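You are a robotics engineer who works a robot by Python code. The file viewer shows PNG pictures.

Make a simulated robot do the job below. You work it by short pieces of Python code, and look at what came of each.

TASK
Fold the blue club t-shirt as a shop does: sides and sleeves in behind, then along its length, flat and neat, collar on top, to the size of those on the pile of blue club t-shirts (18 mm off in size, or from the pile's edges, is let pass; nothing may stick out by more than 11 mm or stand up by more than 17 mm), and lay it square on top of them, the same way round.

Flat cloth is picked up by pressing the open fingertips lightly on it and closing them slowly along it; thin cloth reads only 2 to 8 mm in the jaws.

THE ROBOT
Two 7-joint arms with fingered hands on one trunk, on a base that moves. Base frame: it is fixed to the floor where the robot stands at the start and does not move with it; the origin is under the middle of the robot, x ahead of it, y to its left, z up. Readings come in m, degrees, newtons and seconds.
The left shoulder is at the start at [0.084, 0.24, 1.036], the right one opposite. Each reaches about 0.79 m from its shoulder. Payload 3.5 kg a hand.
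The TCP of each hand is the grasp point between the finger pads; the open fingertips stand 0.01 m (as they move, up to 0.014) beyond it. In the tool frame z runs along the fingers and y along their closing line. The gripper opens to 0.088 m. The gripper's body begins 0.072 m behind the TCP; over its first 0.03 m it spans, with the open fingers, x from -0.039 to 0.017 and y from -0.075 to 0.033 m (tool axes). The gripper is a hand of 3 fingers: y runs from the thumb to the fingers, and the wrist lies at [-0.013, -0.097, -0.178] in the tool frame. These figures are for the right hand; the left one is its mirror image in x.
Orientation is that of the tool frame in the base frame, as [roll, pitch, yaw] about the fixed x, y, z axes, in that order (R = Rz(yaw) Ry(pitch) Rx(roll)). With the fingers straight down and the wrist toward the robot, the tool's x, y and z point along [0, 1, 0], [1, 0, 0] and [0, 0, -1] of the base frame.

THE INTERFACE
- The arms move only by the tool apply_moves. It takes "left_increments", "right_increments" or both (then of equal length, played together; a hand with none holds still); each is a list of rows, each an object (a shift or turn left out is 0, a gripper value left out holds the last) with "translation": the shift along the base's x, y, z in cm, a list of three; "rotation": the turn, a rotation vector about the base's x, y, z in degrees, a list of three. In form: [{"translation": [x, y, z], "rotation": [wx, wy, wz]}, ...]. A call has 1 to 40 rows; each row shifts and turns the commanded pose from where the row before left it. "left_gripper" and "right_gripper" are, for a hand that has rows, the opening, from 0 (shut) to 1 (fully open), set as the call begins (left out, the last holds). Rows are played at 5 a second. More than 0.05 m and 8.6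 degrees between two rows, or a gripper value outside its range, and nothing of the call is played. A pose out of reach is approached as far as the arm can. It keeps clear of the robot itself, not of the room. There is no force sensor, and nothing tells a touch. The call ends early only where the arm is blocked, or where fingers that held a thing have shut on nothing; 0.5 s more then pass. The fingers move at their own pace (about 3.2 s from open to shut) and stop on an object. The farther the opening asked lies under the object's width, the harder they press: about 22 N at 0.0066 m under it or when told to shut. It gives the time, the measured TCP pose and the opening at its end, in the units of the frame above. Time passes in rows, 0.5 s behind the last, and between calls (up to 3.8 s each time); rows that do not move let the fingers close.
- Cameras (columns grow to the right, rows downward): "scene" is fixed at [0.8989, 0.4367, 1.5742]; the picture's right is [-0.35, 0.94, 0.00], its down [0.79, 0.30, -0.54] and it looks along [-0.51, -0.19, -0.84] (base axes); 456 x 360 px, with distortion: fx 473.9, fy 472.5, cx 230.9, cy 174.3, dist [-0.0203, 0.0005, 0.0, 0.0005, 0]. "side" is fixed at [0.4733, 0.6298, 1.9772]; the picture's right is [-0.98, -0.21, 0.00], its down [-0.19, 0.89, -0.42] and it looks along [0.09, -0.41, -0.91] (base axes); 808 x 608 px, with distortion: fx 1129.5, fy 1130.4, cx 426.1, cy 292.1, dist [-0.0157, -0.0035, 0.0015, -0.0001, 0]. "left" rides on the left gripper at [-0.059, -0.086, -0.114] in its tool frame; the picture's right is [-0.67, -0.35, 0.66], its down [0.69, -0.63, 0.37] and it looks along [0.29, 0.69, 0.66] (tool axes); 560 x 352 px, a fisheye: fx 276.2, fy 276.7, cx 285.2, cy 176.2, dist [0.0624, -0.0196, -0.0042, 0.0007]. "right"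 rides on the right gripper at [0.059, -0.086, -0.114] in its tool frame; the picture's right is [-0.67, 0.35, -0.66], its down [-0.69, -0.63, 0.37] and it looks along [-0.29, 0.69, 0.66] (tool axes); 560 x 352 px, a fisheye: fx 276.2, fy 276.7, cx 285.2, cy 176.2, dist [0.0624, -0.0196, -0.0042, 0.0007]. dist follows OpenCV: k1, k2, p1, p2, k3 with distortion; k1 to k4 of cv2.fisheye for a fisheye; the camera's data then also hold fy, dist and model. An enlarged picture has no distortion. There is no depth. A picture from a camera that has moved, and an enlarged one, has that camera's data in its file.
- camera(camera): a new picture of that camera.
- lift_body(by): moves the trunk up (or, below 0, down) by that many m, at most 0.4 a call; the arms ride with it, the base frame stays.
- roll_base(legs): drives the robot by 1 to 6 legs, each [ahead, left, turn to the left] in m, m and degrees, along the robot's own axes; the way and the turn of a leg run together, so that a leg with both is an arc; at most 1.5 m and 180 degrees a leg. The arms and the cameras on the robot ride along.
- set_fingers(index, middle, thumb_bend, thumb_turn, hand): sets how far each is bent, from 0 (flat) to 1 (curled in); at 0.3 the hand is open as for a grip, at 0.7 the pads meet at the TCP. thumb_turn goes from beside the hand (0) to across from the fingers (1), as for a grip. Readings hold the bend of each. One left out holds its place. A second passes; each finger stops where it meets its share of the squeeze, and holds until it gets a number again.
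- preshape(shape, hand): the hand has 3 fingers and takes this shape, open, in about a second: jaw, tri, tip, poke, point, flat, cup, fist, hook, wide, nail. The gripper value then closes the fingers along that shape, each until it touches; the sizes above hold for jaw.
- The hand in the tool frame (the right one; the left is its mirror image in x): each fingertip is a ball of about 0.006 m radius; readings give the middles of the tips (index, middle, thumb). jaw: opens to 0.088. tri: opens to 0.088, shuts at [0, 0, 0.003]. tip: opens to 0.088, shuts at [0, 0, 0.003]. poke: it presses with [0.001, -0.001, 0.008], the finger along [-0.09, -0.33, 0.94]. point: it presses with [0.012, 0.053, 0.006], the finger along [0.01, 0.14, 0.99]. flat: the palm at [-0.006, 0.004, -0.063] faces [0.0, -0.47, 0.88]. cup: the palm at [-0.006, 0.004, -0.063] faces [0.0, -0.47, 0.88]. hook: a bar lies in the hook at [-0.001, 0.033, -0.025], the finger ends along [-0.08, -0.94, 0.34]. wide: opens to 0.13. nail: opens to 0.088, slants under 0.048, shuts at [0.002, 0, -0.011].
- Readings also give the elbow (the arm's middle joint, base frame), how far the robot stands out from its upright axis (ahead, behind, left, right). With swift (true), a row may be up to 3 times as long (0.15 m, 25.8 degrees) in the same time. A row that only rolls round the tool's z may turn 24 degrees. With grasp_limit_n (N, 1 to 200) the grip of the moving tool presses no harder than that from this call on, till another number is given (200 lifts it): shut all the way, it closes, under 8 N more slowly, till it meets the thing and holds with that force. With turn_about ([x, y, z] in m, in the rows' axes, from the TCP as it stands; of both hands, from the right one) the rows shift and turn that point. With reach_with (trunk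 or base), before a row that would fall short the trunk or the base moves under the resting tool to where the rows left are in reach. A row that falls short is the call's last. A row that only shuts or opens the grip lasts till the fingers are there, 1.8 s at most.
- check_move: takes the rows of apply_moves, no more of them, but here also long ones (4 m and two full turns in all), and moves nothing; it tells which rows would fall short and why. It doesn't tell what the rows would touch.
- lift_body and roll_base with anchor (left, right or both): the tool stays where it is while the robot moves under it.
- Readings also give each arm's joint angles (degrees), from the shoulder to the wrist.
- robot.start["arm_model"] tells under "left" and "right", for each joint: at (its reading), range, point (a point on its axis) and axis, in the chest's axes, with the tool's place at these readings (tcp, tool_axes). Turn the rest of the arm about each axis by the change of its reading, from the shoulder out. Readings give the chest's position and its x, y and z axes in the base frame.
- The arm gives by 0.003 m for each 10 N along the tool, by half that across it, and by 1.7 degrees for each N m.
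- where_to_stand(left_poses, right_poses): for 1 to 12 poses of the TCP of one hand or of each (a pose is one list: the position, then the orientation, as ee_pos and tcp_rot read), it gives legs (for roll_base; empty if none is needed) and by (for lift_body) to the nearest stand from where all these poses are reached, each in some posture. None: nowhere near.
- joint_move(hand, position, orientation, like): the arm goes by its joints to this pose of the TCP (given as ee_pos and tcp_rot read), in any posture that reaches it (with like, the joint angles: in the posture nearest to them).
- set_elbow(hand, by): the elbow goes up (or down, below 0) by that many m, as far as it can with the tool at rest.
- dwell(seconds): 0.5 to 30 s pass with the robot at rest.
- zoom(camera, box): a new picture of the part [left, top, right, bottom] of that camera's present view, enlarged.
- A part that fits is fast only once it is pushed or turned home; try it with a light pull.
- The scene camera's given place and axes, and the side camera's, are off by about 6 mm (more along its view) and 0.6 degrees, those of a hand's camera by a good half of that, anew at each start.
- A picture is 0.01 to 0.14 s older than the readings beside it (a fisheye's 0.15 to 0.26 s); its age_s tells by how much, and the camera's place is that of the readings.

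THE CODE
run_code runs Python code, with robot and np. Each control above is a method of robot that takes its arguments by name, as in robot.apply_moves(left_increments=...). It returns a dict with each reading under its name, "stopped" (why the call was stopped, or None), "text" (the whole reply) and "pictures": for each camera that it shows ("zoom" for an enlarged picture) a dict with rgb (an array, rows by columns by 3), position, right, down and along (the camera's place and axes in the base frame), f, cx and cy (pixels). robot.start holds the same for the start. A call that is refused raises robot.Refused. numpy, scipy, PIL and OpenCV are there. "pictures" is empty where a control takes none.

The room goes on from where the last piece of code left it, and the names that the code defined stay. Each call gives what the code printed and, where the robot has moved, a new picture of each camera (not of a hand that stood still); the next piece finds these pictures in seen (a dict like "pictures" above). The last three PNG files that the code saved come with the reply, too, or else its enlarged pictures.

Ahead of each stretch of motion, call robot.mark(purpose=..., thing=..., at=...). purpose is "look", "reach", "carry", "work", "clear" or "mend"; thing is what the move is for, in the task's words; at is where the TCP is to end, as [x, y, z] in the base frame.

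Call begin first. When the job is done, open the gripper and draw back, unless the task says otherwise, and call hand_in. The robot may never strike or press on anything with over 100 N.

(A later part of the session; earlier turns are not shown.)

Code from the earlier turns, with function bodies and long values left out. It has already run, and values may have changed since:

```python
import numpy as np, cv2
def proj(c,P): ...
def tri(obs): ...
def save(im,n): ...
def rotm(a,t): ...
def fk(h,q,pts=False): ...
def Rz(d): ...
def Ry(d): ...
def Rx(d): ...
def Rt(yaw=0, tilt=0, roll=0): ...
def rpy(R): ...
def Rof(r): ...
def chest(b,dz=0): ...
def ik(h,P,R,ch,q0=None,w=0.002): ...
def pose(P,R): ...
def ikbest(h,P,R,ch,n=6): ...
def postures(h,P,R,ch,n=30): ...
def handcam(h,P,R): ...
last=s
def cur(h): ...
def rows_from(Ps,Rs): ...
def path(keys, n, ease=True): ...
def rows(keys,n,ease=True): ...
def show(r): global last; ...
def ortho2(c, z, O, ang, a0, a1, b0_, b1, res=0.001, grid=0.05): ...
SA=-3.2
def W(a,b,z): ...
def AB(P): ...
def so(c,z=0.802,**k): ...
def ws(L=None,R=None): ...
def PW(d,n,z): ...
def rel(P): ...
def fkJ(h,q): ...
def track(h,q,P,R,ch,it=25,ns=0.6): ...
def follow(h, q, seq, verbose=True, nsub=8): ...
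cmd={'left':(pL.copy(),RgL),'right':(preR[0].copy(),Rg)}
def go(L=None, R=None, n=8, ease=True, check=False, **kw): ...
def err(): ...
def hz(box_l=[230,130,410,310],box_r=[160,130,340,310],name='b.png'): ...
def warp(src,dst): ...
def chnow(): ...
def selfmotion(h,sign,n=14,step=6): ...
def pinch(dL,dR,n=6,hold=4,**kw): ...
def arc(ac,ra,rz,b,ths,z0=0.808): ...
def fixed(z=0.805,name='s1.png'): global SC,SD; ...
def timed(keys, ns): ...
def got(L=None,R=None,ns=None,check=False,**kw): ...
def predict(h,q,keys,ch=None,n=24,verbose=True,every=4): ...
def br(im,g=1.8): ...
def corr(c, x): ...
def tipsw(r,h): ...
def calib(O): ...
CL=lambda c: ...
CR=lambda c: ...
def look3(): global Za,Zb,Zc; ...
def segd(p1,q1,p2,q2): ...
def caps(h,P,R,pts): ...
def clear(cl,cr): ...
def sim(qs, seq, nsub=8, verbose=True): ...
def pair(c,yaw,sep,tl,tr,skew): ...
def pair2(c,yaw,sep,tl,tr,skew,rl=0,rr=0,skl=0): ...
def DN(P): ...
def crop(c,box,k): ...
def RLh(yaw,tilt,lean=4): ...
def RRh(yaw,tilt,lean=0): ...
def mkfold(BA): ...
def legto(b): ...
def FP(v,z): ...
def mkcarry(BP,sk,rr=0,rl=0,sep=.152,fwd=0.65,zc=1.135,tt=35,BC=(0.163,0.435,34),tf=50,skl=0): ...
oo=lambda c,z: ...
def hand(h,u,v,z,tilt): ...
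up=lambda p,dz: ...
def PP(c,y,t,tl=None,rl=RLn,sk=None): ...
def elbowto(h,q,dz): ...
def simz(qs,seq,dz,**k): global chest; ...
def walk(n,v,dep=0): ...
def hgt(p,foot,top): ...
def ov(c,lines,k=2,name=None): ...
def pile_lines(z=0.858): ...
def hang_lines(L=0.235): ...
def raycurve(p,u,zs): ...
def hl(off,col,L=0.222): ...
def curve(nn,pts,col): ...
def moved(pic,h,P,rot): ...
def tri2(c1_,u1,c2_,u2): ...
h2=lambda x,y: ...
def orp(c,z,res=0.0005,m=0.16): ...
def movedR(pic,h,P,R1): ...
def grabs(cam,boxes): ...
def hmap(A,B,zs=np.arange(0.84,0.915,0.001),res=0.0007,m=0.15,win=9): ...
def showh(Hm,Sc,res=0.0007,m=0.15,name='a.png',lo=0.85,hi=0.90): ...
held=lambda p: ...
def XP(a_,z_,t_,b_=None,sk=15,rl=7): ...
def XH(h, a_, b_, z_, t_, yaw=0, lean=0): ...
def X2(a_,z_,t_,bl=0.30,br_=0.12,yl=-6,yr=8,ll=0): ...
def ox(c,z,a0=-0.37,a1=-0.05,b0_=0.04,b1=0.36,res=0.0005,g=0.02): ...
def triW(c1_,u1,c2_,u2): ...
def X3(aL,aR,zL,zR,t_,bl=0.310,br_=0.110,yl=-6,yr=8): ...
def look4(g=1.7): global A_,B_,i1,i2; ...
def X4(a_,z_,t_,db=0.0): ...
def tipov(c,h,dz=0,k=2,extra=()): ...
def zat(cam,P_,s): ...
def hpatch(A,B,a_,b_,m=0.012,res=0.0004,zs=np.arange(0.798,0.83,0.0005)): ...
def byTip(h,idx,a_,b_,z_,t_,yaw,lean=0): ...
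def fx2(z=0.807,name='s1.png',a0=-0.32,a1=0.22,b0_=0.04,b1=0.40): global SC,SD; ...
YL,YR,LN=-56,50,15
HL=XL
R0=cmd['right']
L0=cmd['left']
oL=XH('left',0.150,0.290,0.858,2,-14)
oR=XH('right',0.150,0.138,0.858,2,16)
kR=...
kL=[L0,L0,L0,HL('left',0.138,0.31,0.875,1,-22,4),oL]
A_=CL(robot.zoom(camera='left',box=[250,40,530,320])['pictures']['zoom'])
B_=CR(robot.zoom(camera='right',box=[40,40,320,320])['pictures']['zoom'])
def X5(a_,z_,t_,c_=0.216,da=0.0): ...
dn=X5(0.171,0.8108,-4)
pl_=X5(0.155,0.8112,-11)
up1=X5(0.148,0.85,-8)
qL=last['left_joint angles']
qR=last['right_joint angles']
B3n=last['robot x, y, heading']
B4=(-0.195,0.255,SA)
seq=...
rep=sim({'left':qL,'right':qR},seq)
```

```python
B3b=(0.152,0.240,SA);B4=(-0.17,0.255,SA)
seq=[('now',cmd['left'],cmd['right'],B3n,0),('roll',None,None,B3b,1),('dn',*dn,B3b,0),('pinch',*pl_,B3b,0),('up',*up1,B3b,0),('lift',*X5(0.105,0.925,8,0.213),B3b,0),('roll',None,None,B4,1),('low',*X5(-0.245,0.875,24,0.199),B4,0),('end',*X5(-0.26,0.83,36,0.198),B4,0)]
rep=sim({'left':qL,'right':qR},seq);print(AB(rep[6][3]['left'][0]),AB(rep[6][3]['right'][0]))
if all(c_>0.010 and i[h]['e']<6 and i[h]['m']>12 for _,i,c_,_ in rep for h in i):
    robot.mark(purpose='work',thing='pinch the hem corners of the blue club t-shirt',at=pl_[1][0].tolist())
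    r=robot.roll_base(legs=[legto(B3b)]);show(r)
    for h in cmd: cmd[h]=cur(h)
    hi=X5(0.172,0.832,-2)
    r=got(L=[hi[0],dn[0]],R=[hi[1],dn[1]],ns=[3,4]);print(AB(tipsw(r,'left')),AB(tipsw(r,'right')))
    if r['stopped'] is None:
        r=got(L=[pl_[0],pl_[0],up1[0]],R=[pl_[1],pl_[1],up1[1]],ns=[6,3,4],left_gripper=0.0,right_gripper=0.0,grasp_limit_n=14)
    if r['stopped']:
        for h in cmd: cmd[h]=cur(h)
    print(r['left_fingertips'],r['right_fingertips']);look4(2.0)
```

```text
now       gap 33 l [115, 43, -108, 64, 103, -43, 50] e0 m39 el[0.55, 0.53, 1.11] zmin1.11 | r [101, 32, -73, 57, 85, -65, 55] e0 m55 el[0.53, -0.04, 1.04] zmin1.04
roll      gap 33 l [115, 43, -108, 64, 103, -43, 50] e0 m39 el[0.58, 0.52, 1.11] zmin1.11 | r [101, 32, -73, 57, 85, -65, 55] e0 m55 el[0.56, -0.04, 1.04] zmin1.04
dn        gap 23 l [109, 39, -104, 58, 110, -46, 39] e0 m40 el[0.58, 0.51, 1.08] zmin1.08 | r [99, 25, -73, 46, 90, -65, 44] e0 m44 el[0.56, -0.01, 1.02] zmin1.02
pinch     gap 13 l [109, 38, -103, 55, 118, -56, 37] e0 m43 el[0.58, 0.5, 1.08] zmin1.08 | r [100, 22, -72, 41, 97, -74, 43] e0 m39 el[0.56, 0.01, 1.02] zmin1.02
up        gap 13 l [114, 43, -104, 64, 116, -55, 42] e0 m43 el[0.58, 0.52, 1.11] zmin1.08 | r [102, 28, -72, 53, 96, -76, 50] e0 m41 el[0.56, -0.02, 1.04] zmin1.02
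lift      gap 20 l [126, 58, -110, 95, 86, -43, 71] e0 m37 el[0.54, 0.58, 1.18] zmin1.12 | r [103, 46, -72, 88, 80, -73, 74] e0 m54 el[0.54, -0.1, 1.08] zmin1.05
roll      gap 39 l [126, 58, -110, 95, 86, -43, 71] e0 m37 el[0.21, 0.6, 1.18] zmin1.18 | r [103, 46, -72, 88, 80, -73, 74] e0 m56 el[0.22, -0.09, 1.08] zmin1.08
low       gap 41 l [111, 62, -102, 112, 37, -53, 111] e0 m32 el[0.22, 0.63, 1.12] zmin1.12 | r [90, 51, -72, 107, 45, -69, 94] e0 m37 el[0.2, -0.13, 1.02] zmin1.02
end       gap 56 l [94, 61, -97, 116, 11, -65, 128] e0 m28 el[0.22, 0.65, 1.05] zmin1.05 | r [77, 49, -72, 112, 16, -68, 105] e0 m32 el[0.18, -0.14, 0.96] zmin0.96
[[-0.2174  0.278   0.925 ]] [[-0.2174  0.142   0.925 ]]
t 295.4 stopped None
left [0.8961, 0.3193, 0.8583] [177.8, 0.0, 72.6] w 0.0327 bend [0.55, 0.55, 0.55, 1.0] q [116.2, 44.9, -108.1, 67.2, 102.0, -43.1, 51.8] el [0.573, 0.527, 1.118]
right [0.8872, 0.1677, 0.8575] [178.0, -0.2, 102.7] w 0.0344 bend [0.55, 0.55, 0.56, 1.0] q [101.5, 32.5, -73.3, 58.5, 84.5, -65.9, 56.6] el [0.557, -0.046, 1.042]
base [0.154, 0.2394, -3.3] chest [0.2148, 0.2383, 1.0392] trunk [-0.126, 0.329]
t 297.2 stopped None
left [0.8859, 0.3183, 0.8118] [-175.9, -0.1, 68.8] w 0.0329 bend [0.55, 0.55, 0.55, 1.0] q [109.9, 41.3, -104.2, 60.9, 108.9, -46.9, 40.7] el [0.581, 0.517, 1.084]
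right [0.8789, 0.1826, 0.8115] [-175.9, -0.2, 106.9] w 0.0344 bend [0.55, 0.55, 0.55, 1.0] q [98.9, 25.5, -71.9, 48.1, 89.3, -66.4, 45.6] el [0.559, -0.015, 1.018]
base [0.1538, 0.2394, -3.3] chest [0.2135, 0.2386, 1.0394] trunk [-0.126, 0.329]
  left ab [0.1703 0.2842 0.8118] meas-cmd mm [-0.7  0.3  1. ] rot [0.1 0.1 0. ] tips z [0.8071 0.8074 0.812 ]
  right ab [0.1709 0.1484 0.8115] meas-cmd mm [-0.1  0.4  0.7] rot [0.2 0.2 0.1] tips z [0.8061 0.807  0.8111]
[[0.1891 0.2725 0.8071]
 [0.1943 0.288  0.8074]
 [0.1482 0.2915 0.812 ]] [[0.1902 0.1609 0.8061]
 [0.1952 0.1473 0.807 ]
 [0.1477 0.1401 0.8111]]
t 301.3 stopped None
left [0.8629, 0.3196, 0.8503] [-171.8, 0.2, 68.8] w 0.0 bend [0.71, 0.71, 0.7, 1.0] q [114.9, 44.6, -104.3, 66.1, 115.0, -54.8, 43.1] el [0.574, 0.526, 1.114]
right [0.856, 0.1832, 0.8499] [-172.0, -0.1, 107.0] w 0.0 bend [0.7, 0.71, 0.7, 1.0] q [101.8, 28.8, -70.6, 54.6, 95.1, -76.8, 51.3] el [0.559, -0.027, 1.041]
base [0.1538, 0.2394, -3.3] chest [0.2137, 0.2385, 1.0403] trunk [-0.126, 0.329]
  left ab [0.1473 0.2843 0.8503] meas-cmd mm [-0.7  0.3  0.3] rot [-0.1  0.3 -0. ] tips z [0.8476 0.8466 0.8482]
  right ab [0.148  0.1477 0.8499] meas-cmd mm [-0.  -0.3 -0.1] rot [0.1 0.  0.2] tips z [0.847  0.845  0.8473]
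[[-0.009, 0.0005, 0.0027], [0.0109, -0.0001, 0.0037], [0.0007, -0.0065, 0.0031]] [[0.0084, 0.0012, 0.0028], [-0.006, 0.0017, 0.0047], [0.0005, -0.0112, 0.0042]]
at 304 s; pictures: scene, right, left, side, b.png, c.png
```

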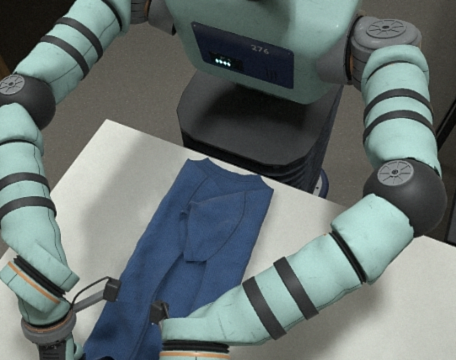

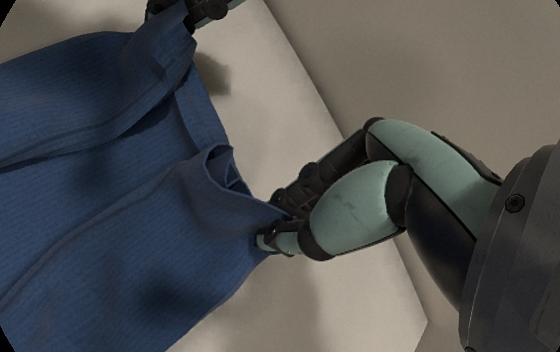

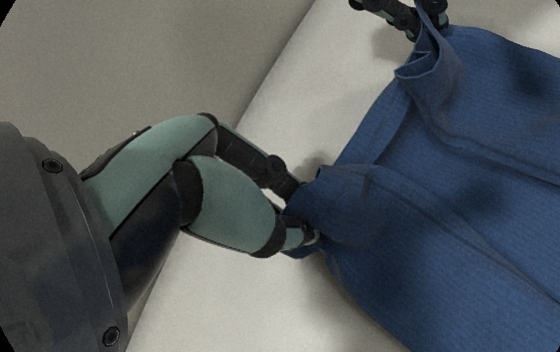

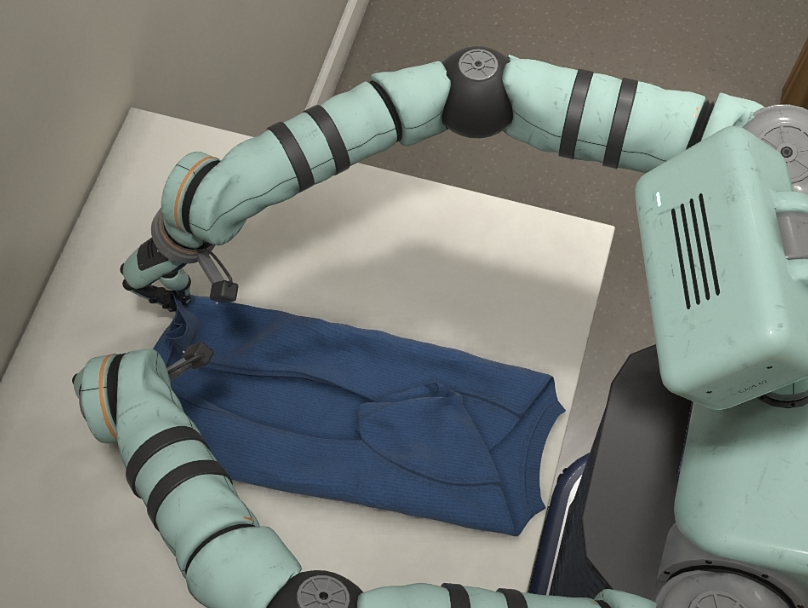

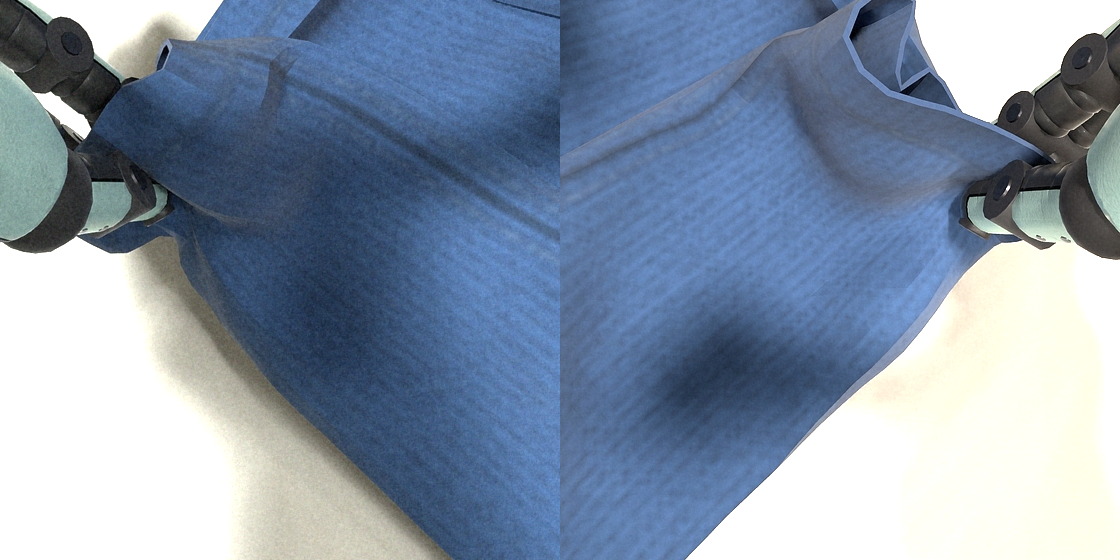

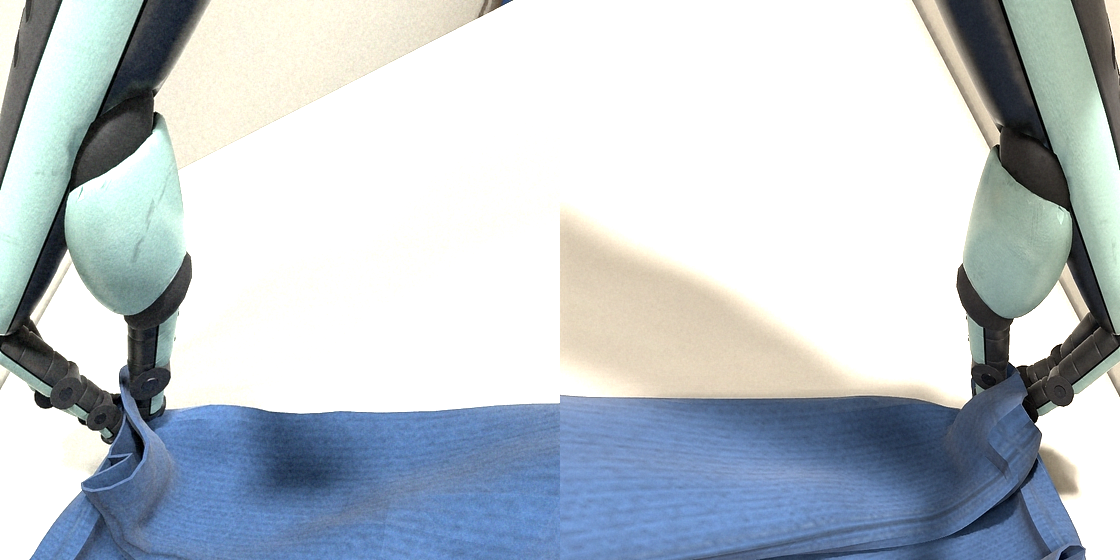

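```python
robot.mark(purpose='work',thing='fold the blue club t-shirt along its length',at=W(-0.26,0.198,0.83).tolist())
k1=X5(0.128,0.895,2,0.214);k2=X5(0.10,0.932,10,0.212)
r=go(L=[k1[0],k2[0]],R=[k1[1],k2[1]],n=6);look4(2.0)
```

```text
t 306.7 stopped None
left [0.815, 0.3191, 0.9327] [170.2, 0.3, 68.9] w 0.0 bend [0.71, 0.71, 0.7, 1.0] q [128.3, 61.2, -110.1, 99.1, 82.1, -44.0, 75.6] el [0.527, 0.592, 1.181]
right [0.808, 0.1821, 0.932] [169.8, -0.1, 106.6] w 0.0 bend [0.7, 0.7, 0.7, 1.0] q [104.2, 47.3, -71.6, 92.4, 78.3, -73.5, 77.5] el [0.537, -0.113, 1.079]
base [0.1538, 0.2394, -3.3] chest [0.2138, 0.2385, 1.039] trunk [-0.126, 0.329]
  left ab [0.0995 0.2811 0.9327] meas-cmd mm [-0.5  1.1  0.7] rot [-0.2  0.3  0.1] tips z [0.9295 0.9289 0.9285]
  right ab [0.1001 0.1439 0.932 ] meas-cmd mm [ 0.1 -0.1  0. ] rot [ 0.2 -0.2 -0.2] tips z [0.9295 0.9277 0.9259]
at 307 s; pictures: scene, right, left, side, b.png, c.png
```

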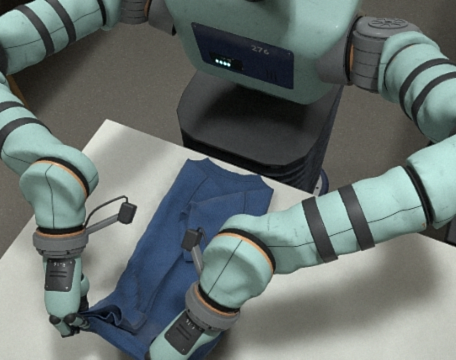

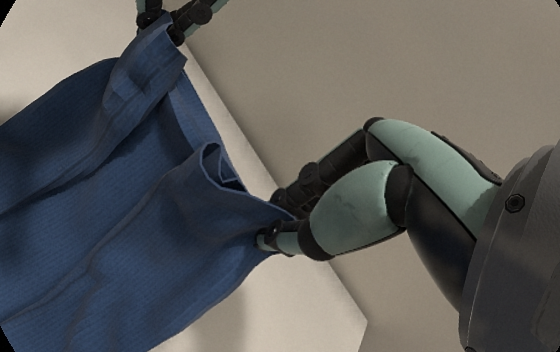

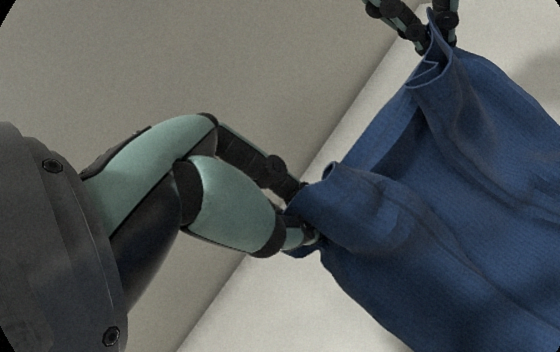

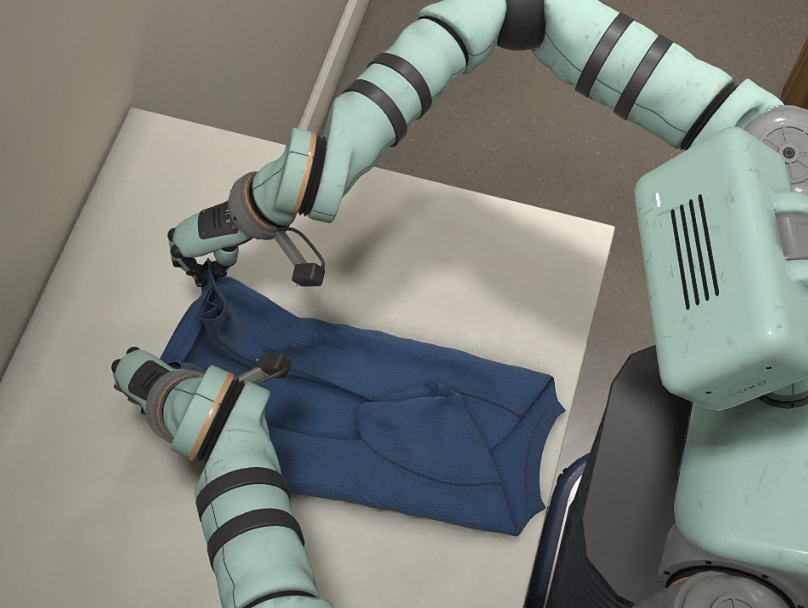

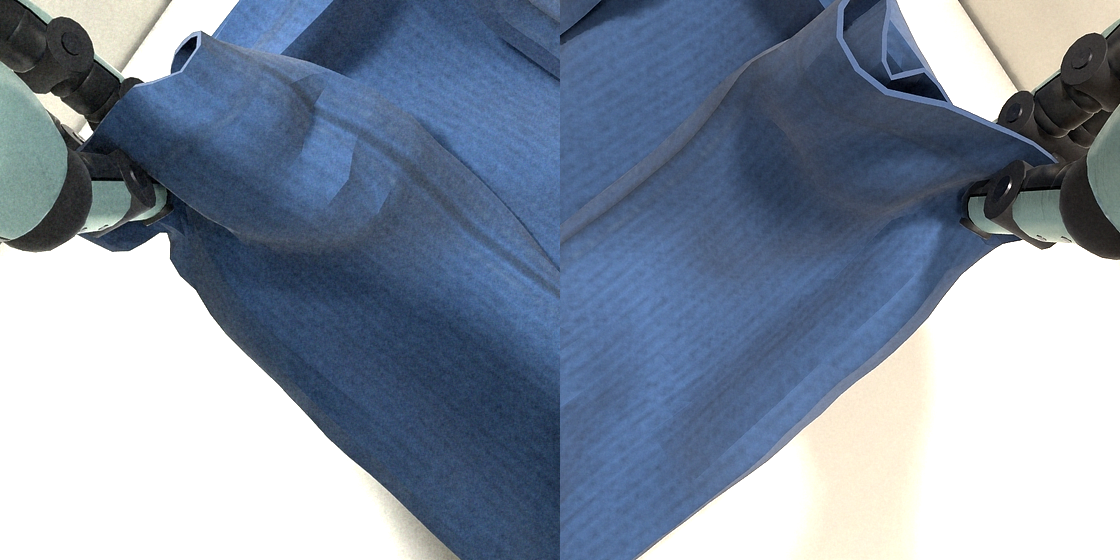

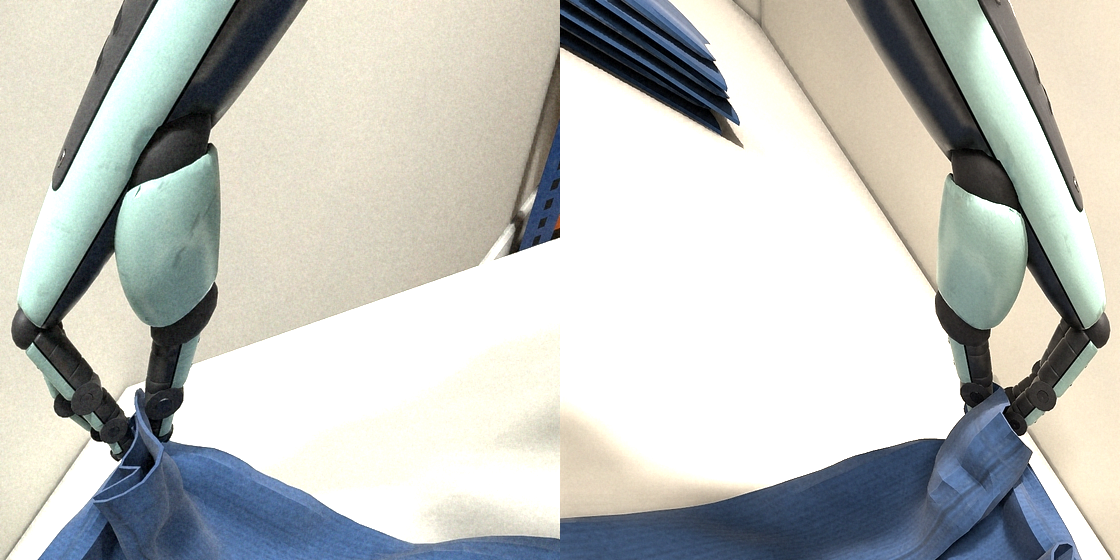

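```python
def X5(a_,z_,t_,c_=0.216,da=0.0,hs=0.075): return XH('left',a_-da,c_+hs,z_,t_,-18),XH('right',a_+da,c_-hs,z_,t_,20)
k3=X5(0.085,0.95,14,0.211)
r=go(L=[k3[0]],R=[k3[1]],n=3)
B4=(0.1538-0.265,0.2394+0.0148-0.011,SA)
r=robot.roll_base(legs=[legto(B4)]);show(r)
for h in cmd: cmd[h]=cur(h)
print(AB(cmd['left'][0]),AB(cmd['right'][0]));fx2(a0=-0.38,a1=0.10);look4(2.0)
```

```text
t 308.4 stopped None
left [0.7993, 0.3256, 0.9507] [165.9, 0.0, 68.8] w 0.0 bend [0.71, 0.71, 0.7, 1.0] q [129.3, 65.9, -108.9, 106.3, 73.9, -45.8, 83.2] el [0.513, 0.613, 1.185]
right [0.7917, 0.1753, 0.9501] [166.2, -0.3, 107.1] w 0.0 bend [0.7, 0.7, 0.7, 1.0] q [104.0, 51.4, -70.4, 99.8, 75.3, -74.1, 81.6] el [0.527, -0.132, 1.084]
base [0.1538, 0.2394, -3.3] chest [0.2134, 0.2385, 1.0391] trunk [-0.126, 0.329]
  left ab [0.0834 0.2867 0.9507] meas-cmd mm [-1.5  0.8  0.7] rot [-0.  -0.1 -0. ] tips z [0.9475 0.947  0.9459]
  right ab [0.0842 0.1362 0.9501] meas-cmd mm [-0.8  0.3  0.1] rot [0.2 0.3 0.3] tips z [0.9477 0.9459 0.9434]
t 310.8 stopped None
left [0.5361, 0.3321, 0.9502] [166.0, 0.0, 69.2] w 0.0 bend [0.71, 0.71, 0.7, 1.0] q [129.2, 65.7, -108.9, 106.1, 74.1, -45.7, 83.1] el [0.247, 0.617, 1.185]
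right [0.5293, 0.1818, 0.9496] [166.1, 0.1, 107.4] w 0.0 bend [0.7, 0.7, 0.7, 1.0] q [104.0, 51.3, -70.5, 99.8, 75.0, -74.3, 81.7] el [0.266, -0.126, 1.084]
base [-0.1108, 0.2434, -3.0] chest [-0.0499, 0.2416, 1.0391] trunk [-0.126, 0.329]
[[-0.1797  0.2785  0.9502]] [[-0.1781  0.1281  0.9496]]
at 312 s; pictures: scene, right, left, side, s1.png, b.png, c.png
```

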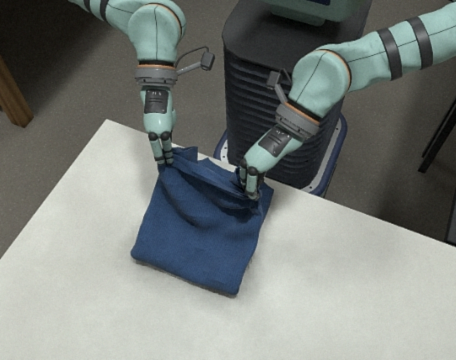

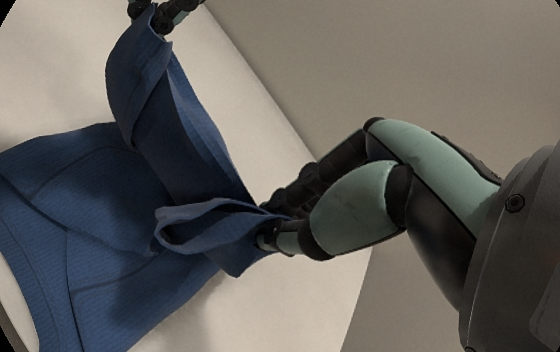

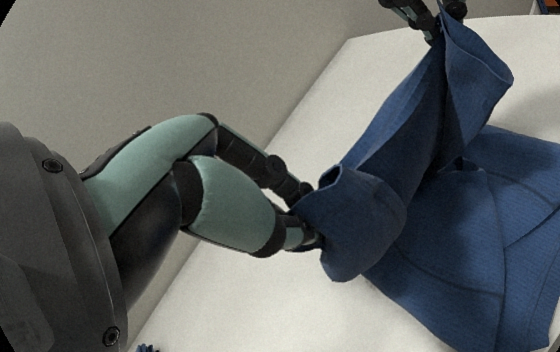

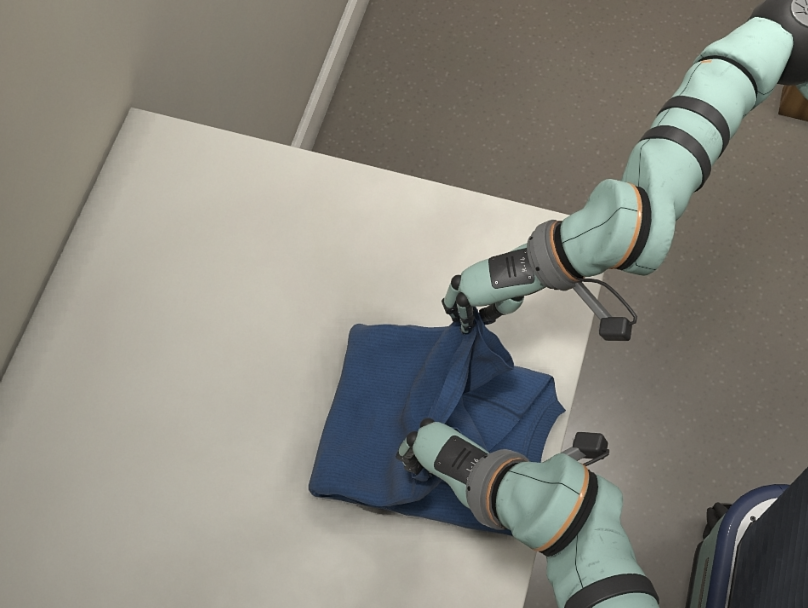

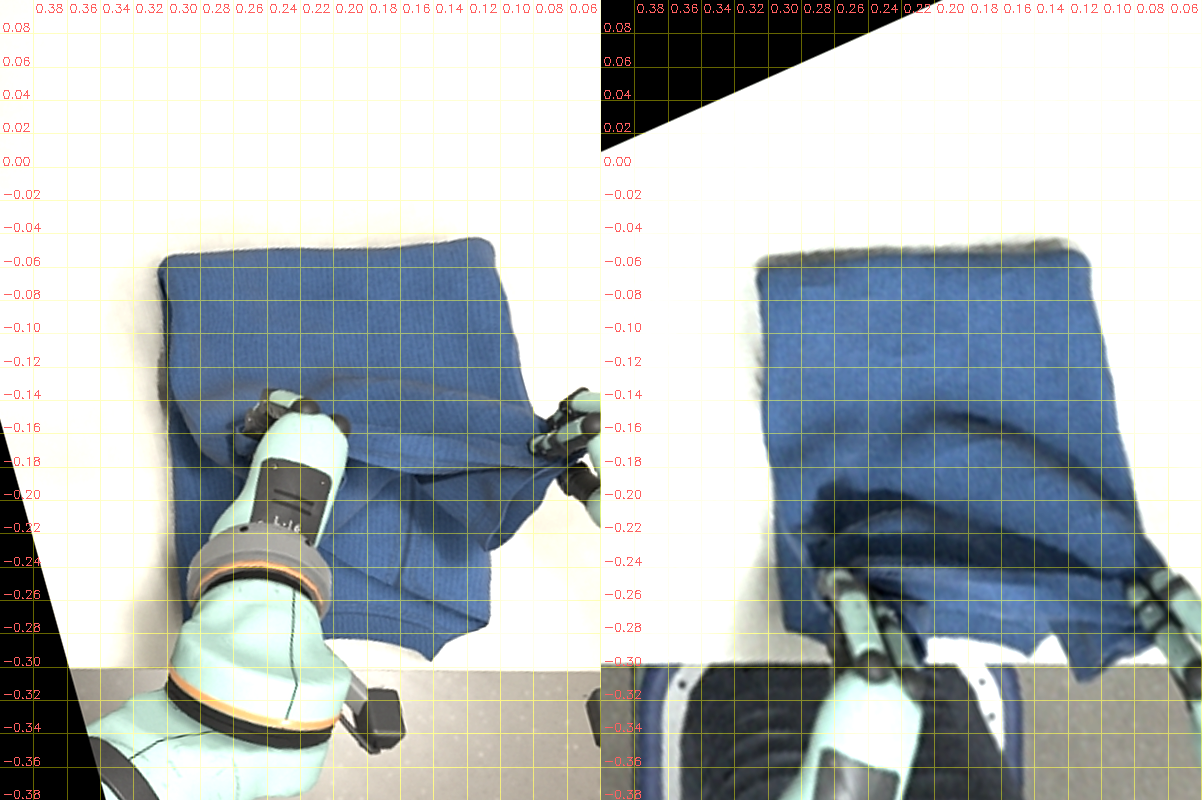

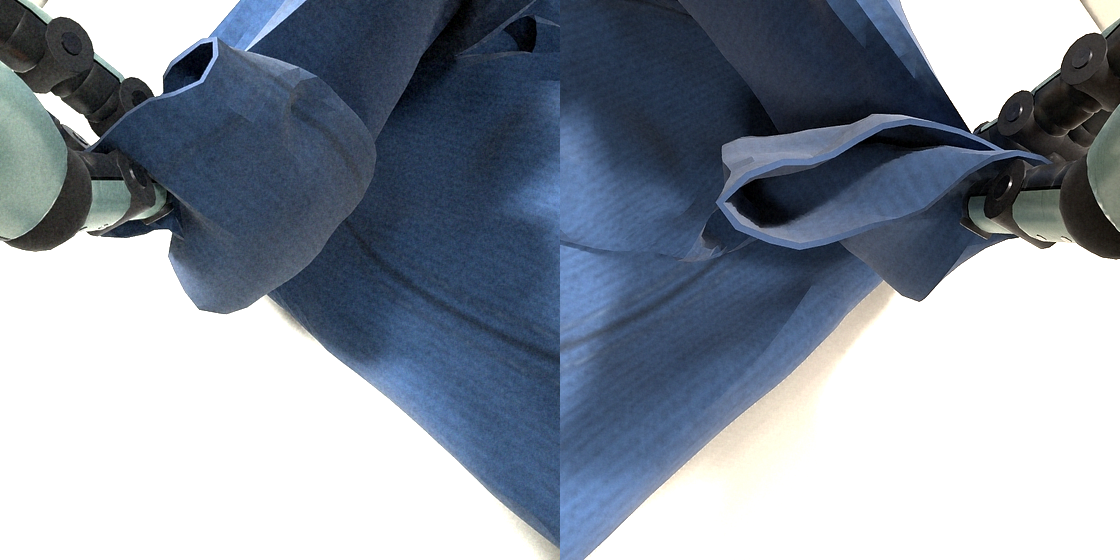

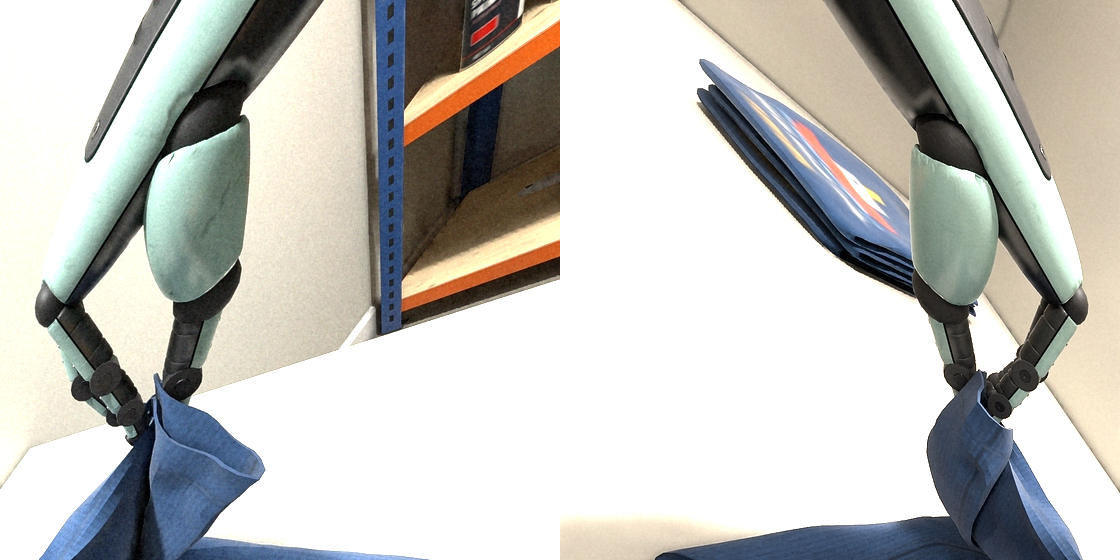

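```python
B4n=last['robot x, y, heading'];qL=last['left_joint angles'];qR=last['right_joint angles']
K=[X5(-0.212,0.915,22,0.2005,0.001,0.066),X5(-0.236,0.875,30,0.199,0.002,0.061),X5(-0.248,0.842,36,0.198,0.002,0.063),X5(-0.252,0.829,39,0.198,0.002,0.075)]
rep=sim({'left':qL,'right':qR},[('now',cmd['left'],cmd['right'],B4n,0)]+[('k',*k_,B4n,0) for k_ in K])
if all(c_>0.010 and i[h]['e']<6 and i[h]['m']>10 for _,i,c_,_ in rep for h in i):
    r=got(L=[k_[0] for k_ in K],R=[k_[1] for k_ in K],ns=[3,3,3,4]);fx2(0.815,a0=-0.38,a1=0.02)
    A_=CL(robot.zoom(camera='left',box=[250,20,560,330])['pictures']['zoom']);B_=CR(robot.zoom(camera='right',box=[20,20,330,330])['pictures']['zoom'])
    save(cv2.resize(br(np.hstack([A_['rgb'],B_['rgb']]),2.0),None,fx=1.5,fy=1.5,interpolation=cv2.INTER_CUBIC),'c.png')
```

```text
now       gap 60 l [128, 65, -109, 105, 73, -45, 83] e0 m38 el[0.25, 0.62, 1.18] zmin1.18 | r [103, 51, -71, 99, 75, -73, 81] e0 m45 el[0.27, -0.12, 1.08] zmin1.08
k         gap 49 l [119, 67, -104, 118, 47, -54, 108] e0 m26 el[0.26, 0.64, 1.15] zmin1.15 | r [96, 52, -72, 112, 56, -76, 97] e0 m32 el[0.26, -0.14, 1.05] zmin1.05
k         gap 45 l [107, 66, -101, 126, 27, -67, 124] e0 m18 el[0.26, 0.64, 1.1] zmin1.10 | r [87, 51, -73, 120, 36, -80, 107] e0 m24 el[0.25, -0.15, 1.0] zmin1.00
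k         gap 46 l [97, 65, -101, 127, 13, -74, 132] e0 m17 el[0.27, 0.65, 1.06] zmin1.06 | r [79, 50, -76, 121, 20, -81, 113] e0 m23 el[0.24, -0.15, 0.97] zmin0.97
k         gap 56 l [93, 66, -102, 128, 5, -76, 136] e0 m16 el[0.26, 0.66, 1.05] zmin1.05 | r [76, 51, -77, 122, 12, -80, 115] e0 m22 el[0.23, -0.16, 0.96] zmin0.96
t 315.3 stopped None
left [0.4618, 0.3306, 0.8285] [140.9, -0.1, 68.7] w 0.0 bend [0.71, 0.71, 0.7, 1.0] q [93.7, 66.5, -102.0, 128.7, 5.5, -76.1, 135.7] el [0.258, 0.659, 1.049]
right [0.4565, 0.1814, 0.8294] [140.8, -0.1, 106.7] w 0.0 bend [0.7, 0.7, 0.7, 1.0] q [76.0, 51.2, -76.5, 123.1, 12.8, -81.2, 115.3] el [0.231, -0.165, 0.953]
base [-0.1107, 0.2434, -3.0] chest [-0.0507, 0.2416, 1.0392] trunk [-0.126, 0.329]
  left ab [-0.2538  0.2729  0.8285] meas-cmd mm [ 0.2 -0.2 -0.5] rot [ 0.1 -0.1 -0.1] tips z [0.8261 0.8258 0.8218]
  right ab [-0.2508  0.1236  0.8294] meas-cmd mm [-0.8  0.6  0.4] rot [ 0.2 -0.2 -0.1] tips z [0.828  0.8267 0.82  ]
at 315 s; pictures: scene, right, left, side, s1.png, c.png
```

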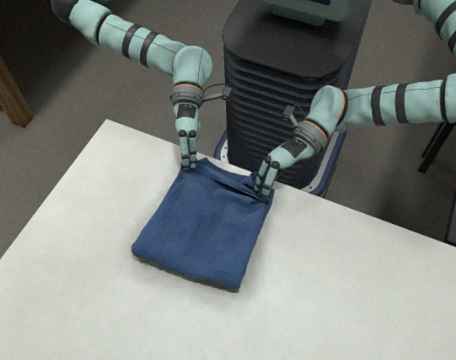

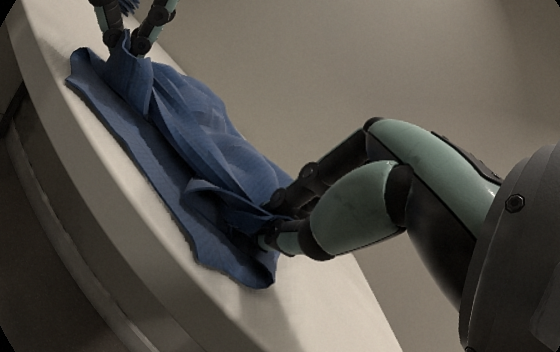

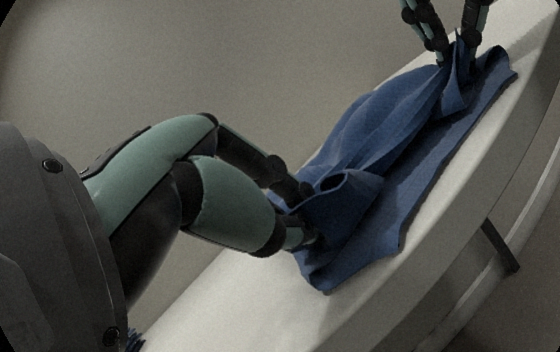

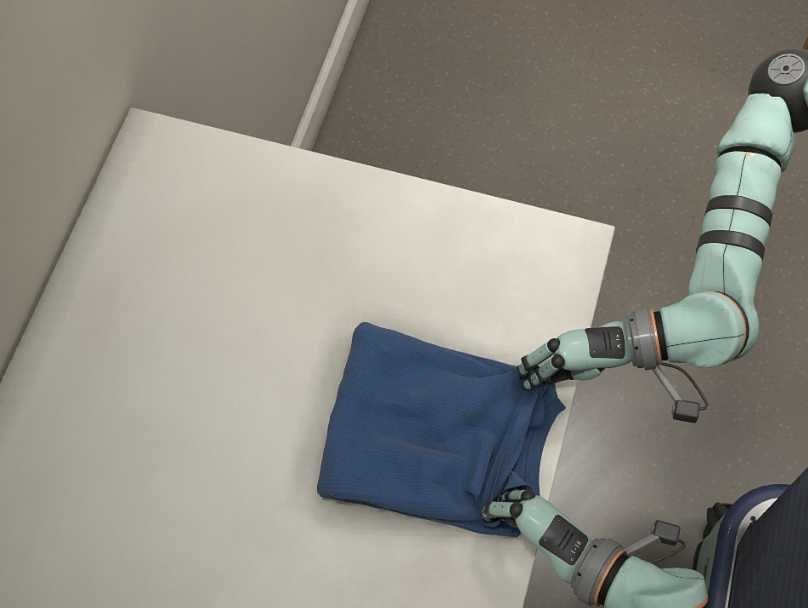

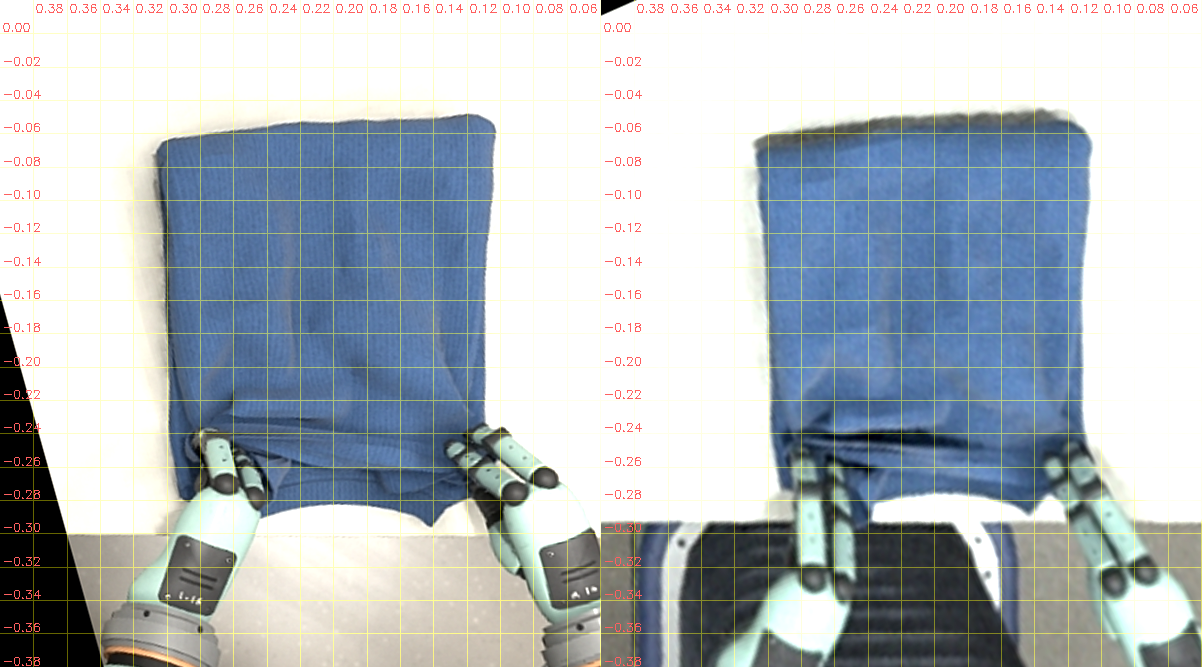

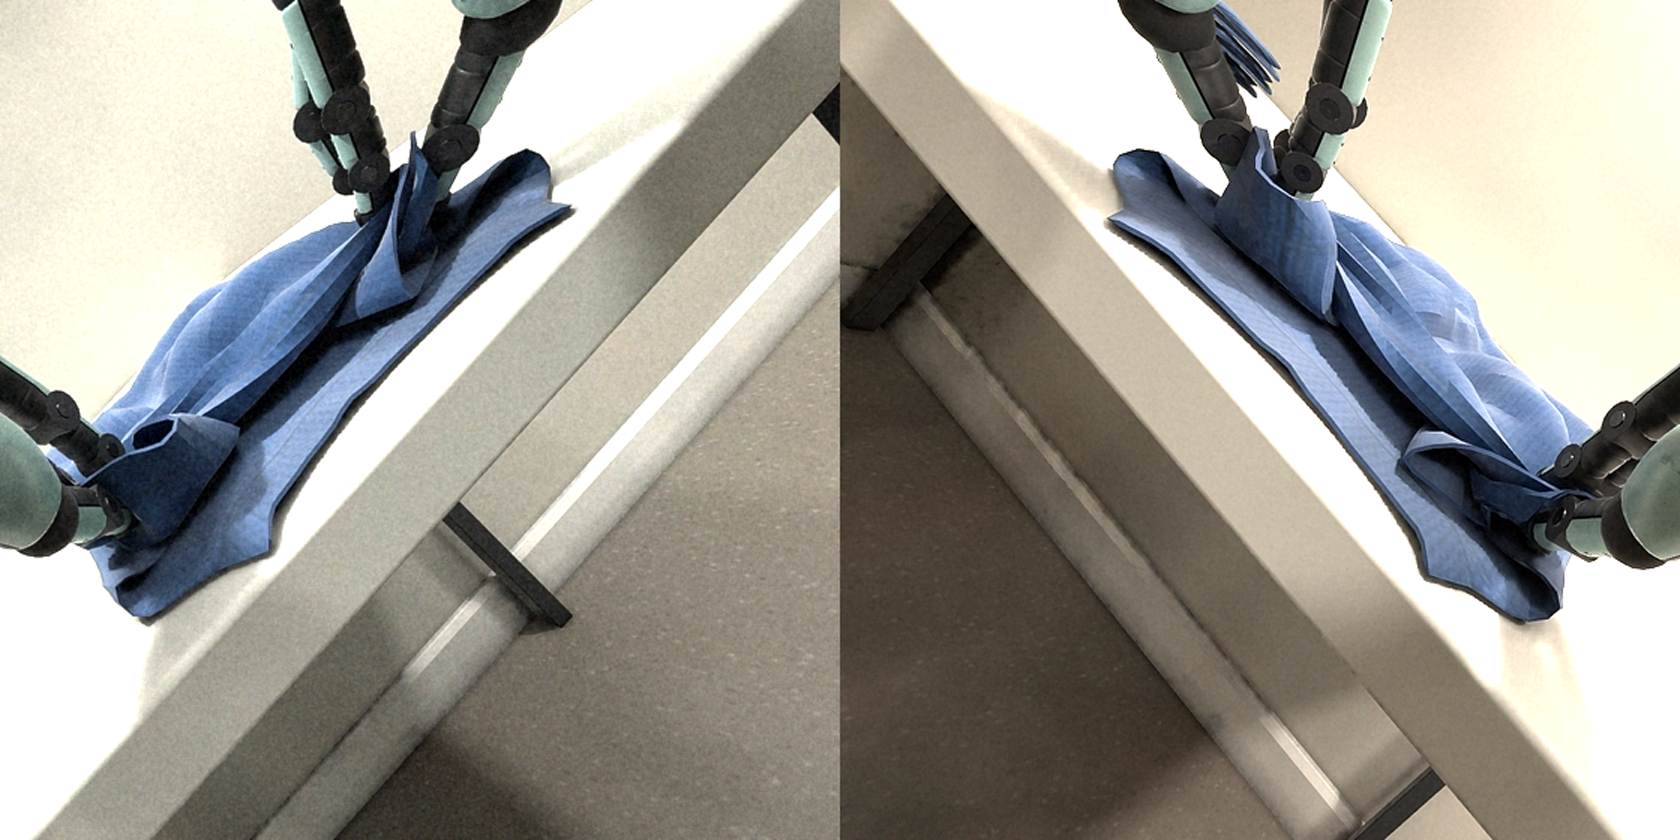

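```python
K=[X5(-0.255,0.8305,27,0.198,0.002),X5(-0.290,0.8295,10,0.198,0.002),X5(-0.298,0.85,8,0.198,0.002),X5(-0.27,0.885,14,0.198,0.002)]
qL=last['left_joint angles'];qR=last['right_joint angles']
rep=sim({'left':qL,'right':qR},[('now',cmd['left'],cmd['right'],B4n,0)]+[('k',*k_,B4n,0) for k_ in K])
if all(c_>0.010 and i[h]['e']<6 and i[h]['m']>7 for _,i,c_,_ in rep for h in i):
    robot.mark(purpose='clear',thing='hem of the blue club t-shirt',at=W(-0.36,0.198,0.885).tolist())
    r=got(L=[k_[0] for k_ in K],R=[k_[1] for k_ in K],ns=[5,5,2,3],left_gripper=0.38,right_gripper=0.38)
    r=robot.roll_base(legs=[legto((-0.205,0.252,SA))]);show(r)
    for h in cmd: cmd[h]=cur(h)
    fx2(0.815,a0=-0.38,a1=0.02)
    A_=CL(robot.zoom(camera='left',box=[280,20,540,280])['pictures']['zoom']);B_=CR(robot.zoom(camera='right',box=[40,20,300,280])['pictures']['zoom'])
    save(cv2.resize(br(np.hstack([A_['rgb'],B_['rgb']]),2.0),None,fx=1.5,fy=1.5,interpolation=cv2.INTER_CUBIC),'c.png')
```

```text
now       gap 78 l [93, 66, -102, 128, 5, -76, 136] e0 m16 el[0.26, 0.66, 1.05] zmin1.05 | r [76, 51, -77, 122, 12, -80, 115] e0 m22 el[0.23, -0.16, 0.96] zmin0.96
k         gap 71 l [102, 66, -104, 127, 23, -67, 127] e0 m16 el[0.26, 0.65, 1.08] zmin1.05 | r [82, 52, -76, 122, 33, -80, 109] e0 m22 el[0.24, -0.16, 0.99] zmin0.96
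k         gap 55 l [114, 66, -109, 128, 49, -61, 114] e0 m15 el[0.26, 0.64, 1.13] zmin1.09 | r [90, 52, -76, 122, 60, -85, 105] e0 m22 el[0.26, -0.15, 1.02] zmin0.99
k         gap 53 l [119, 67, -109, 130, 56, -61, 111] e0 m14 el[0.26, 0.64, 1.15] zmin1.13 | r [93, 53, -75, 123, 67, -87, 105] e0 m21 el[0.26, -0.15, 1.04] zmin1.02
k         gap 54 l [120, 69, -107, 128, 54, -59, 109] e0 m14 el[0.25, 0.64, 1.15] zmin1.15 | r [95, 55, -73, 121, 64, -84, 102] e0 m21 el[0.26, -0.15, 1.05] zmin1.04
t 318.9 stopped None
left [0.4445, 0.3318, 0.8846] [166.0, 0.0, 68.7] w 0.0348 bend [0.55, 0.55, 0.53, 1.0] q [120.1, 70.6, -105.9, 128.4, 54.8, -59.7, 108.3] el [0.244, 0.646, 1.153]
right [0.4392, 0.1816, 0.8854] [165.9, -0.1, 106.7] w 0.0334 bend [0.55, 0.55, 0.54, 1.0] q [95.5, 54.7, -72.2, 122.2, 64.6, -85.2, 103.0] el [0.254, -0.153, 1.05]
base [-0.1107, 0.2434, -3.0] chest [-0.0505, 0.2416, 1.0396] trunk [-0.126, 0.329]
  left ab [-0.2712  0.2731  0.8846] meas-cmd mm [ 0.8  0.  -0.4] rot [-0.  -0.  -0.1] tips z [0.8873 0.8869 0.8759]
  right ab [-0.2681  0.1228  0.8854] meas-cmd mm [-0.1 -0.2  0.4] rot [ 0.1 -0.1 -0.1] tips z [0.8873 0.8879 0.8778]
t 320.6 stopped None
left [0.3518, 0.3388, 0.8845] [166.0, 0.0, 68.5] w 0.0348 bend [0.55, 0.55, 0.53, 1.0] q [120.1, 70.6, -105.9, 128.4, 54.9, -59.7, 108.2] el [0.151, 0.653, 1.153]
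right [0.3457, 0.1883, 0.8847] [165.9, -0.1, 106.5] w 0.0334 bend [0.55, 0.55, 0.54, 1.0] q [95.4, 54.6, -72.3, 122.1, 64.6, -85.2, 103.0] el [0.16, -0.145, 1.049]
base [-0.2033, 0.254, -3.4] chest [-0.1439, 0.2501, 1.0396] trunk [-0.126, 0.328]
at 321 s; pictures: scene, right, left, side, s1.png, c.png
```

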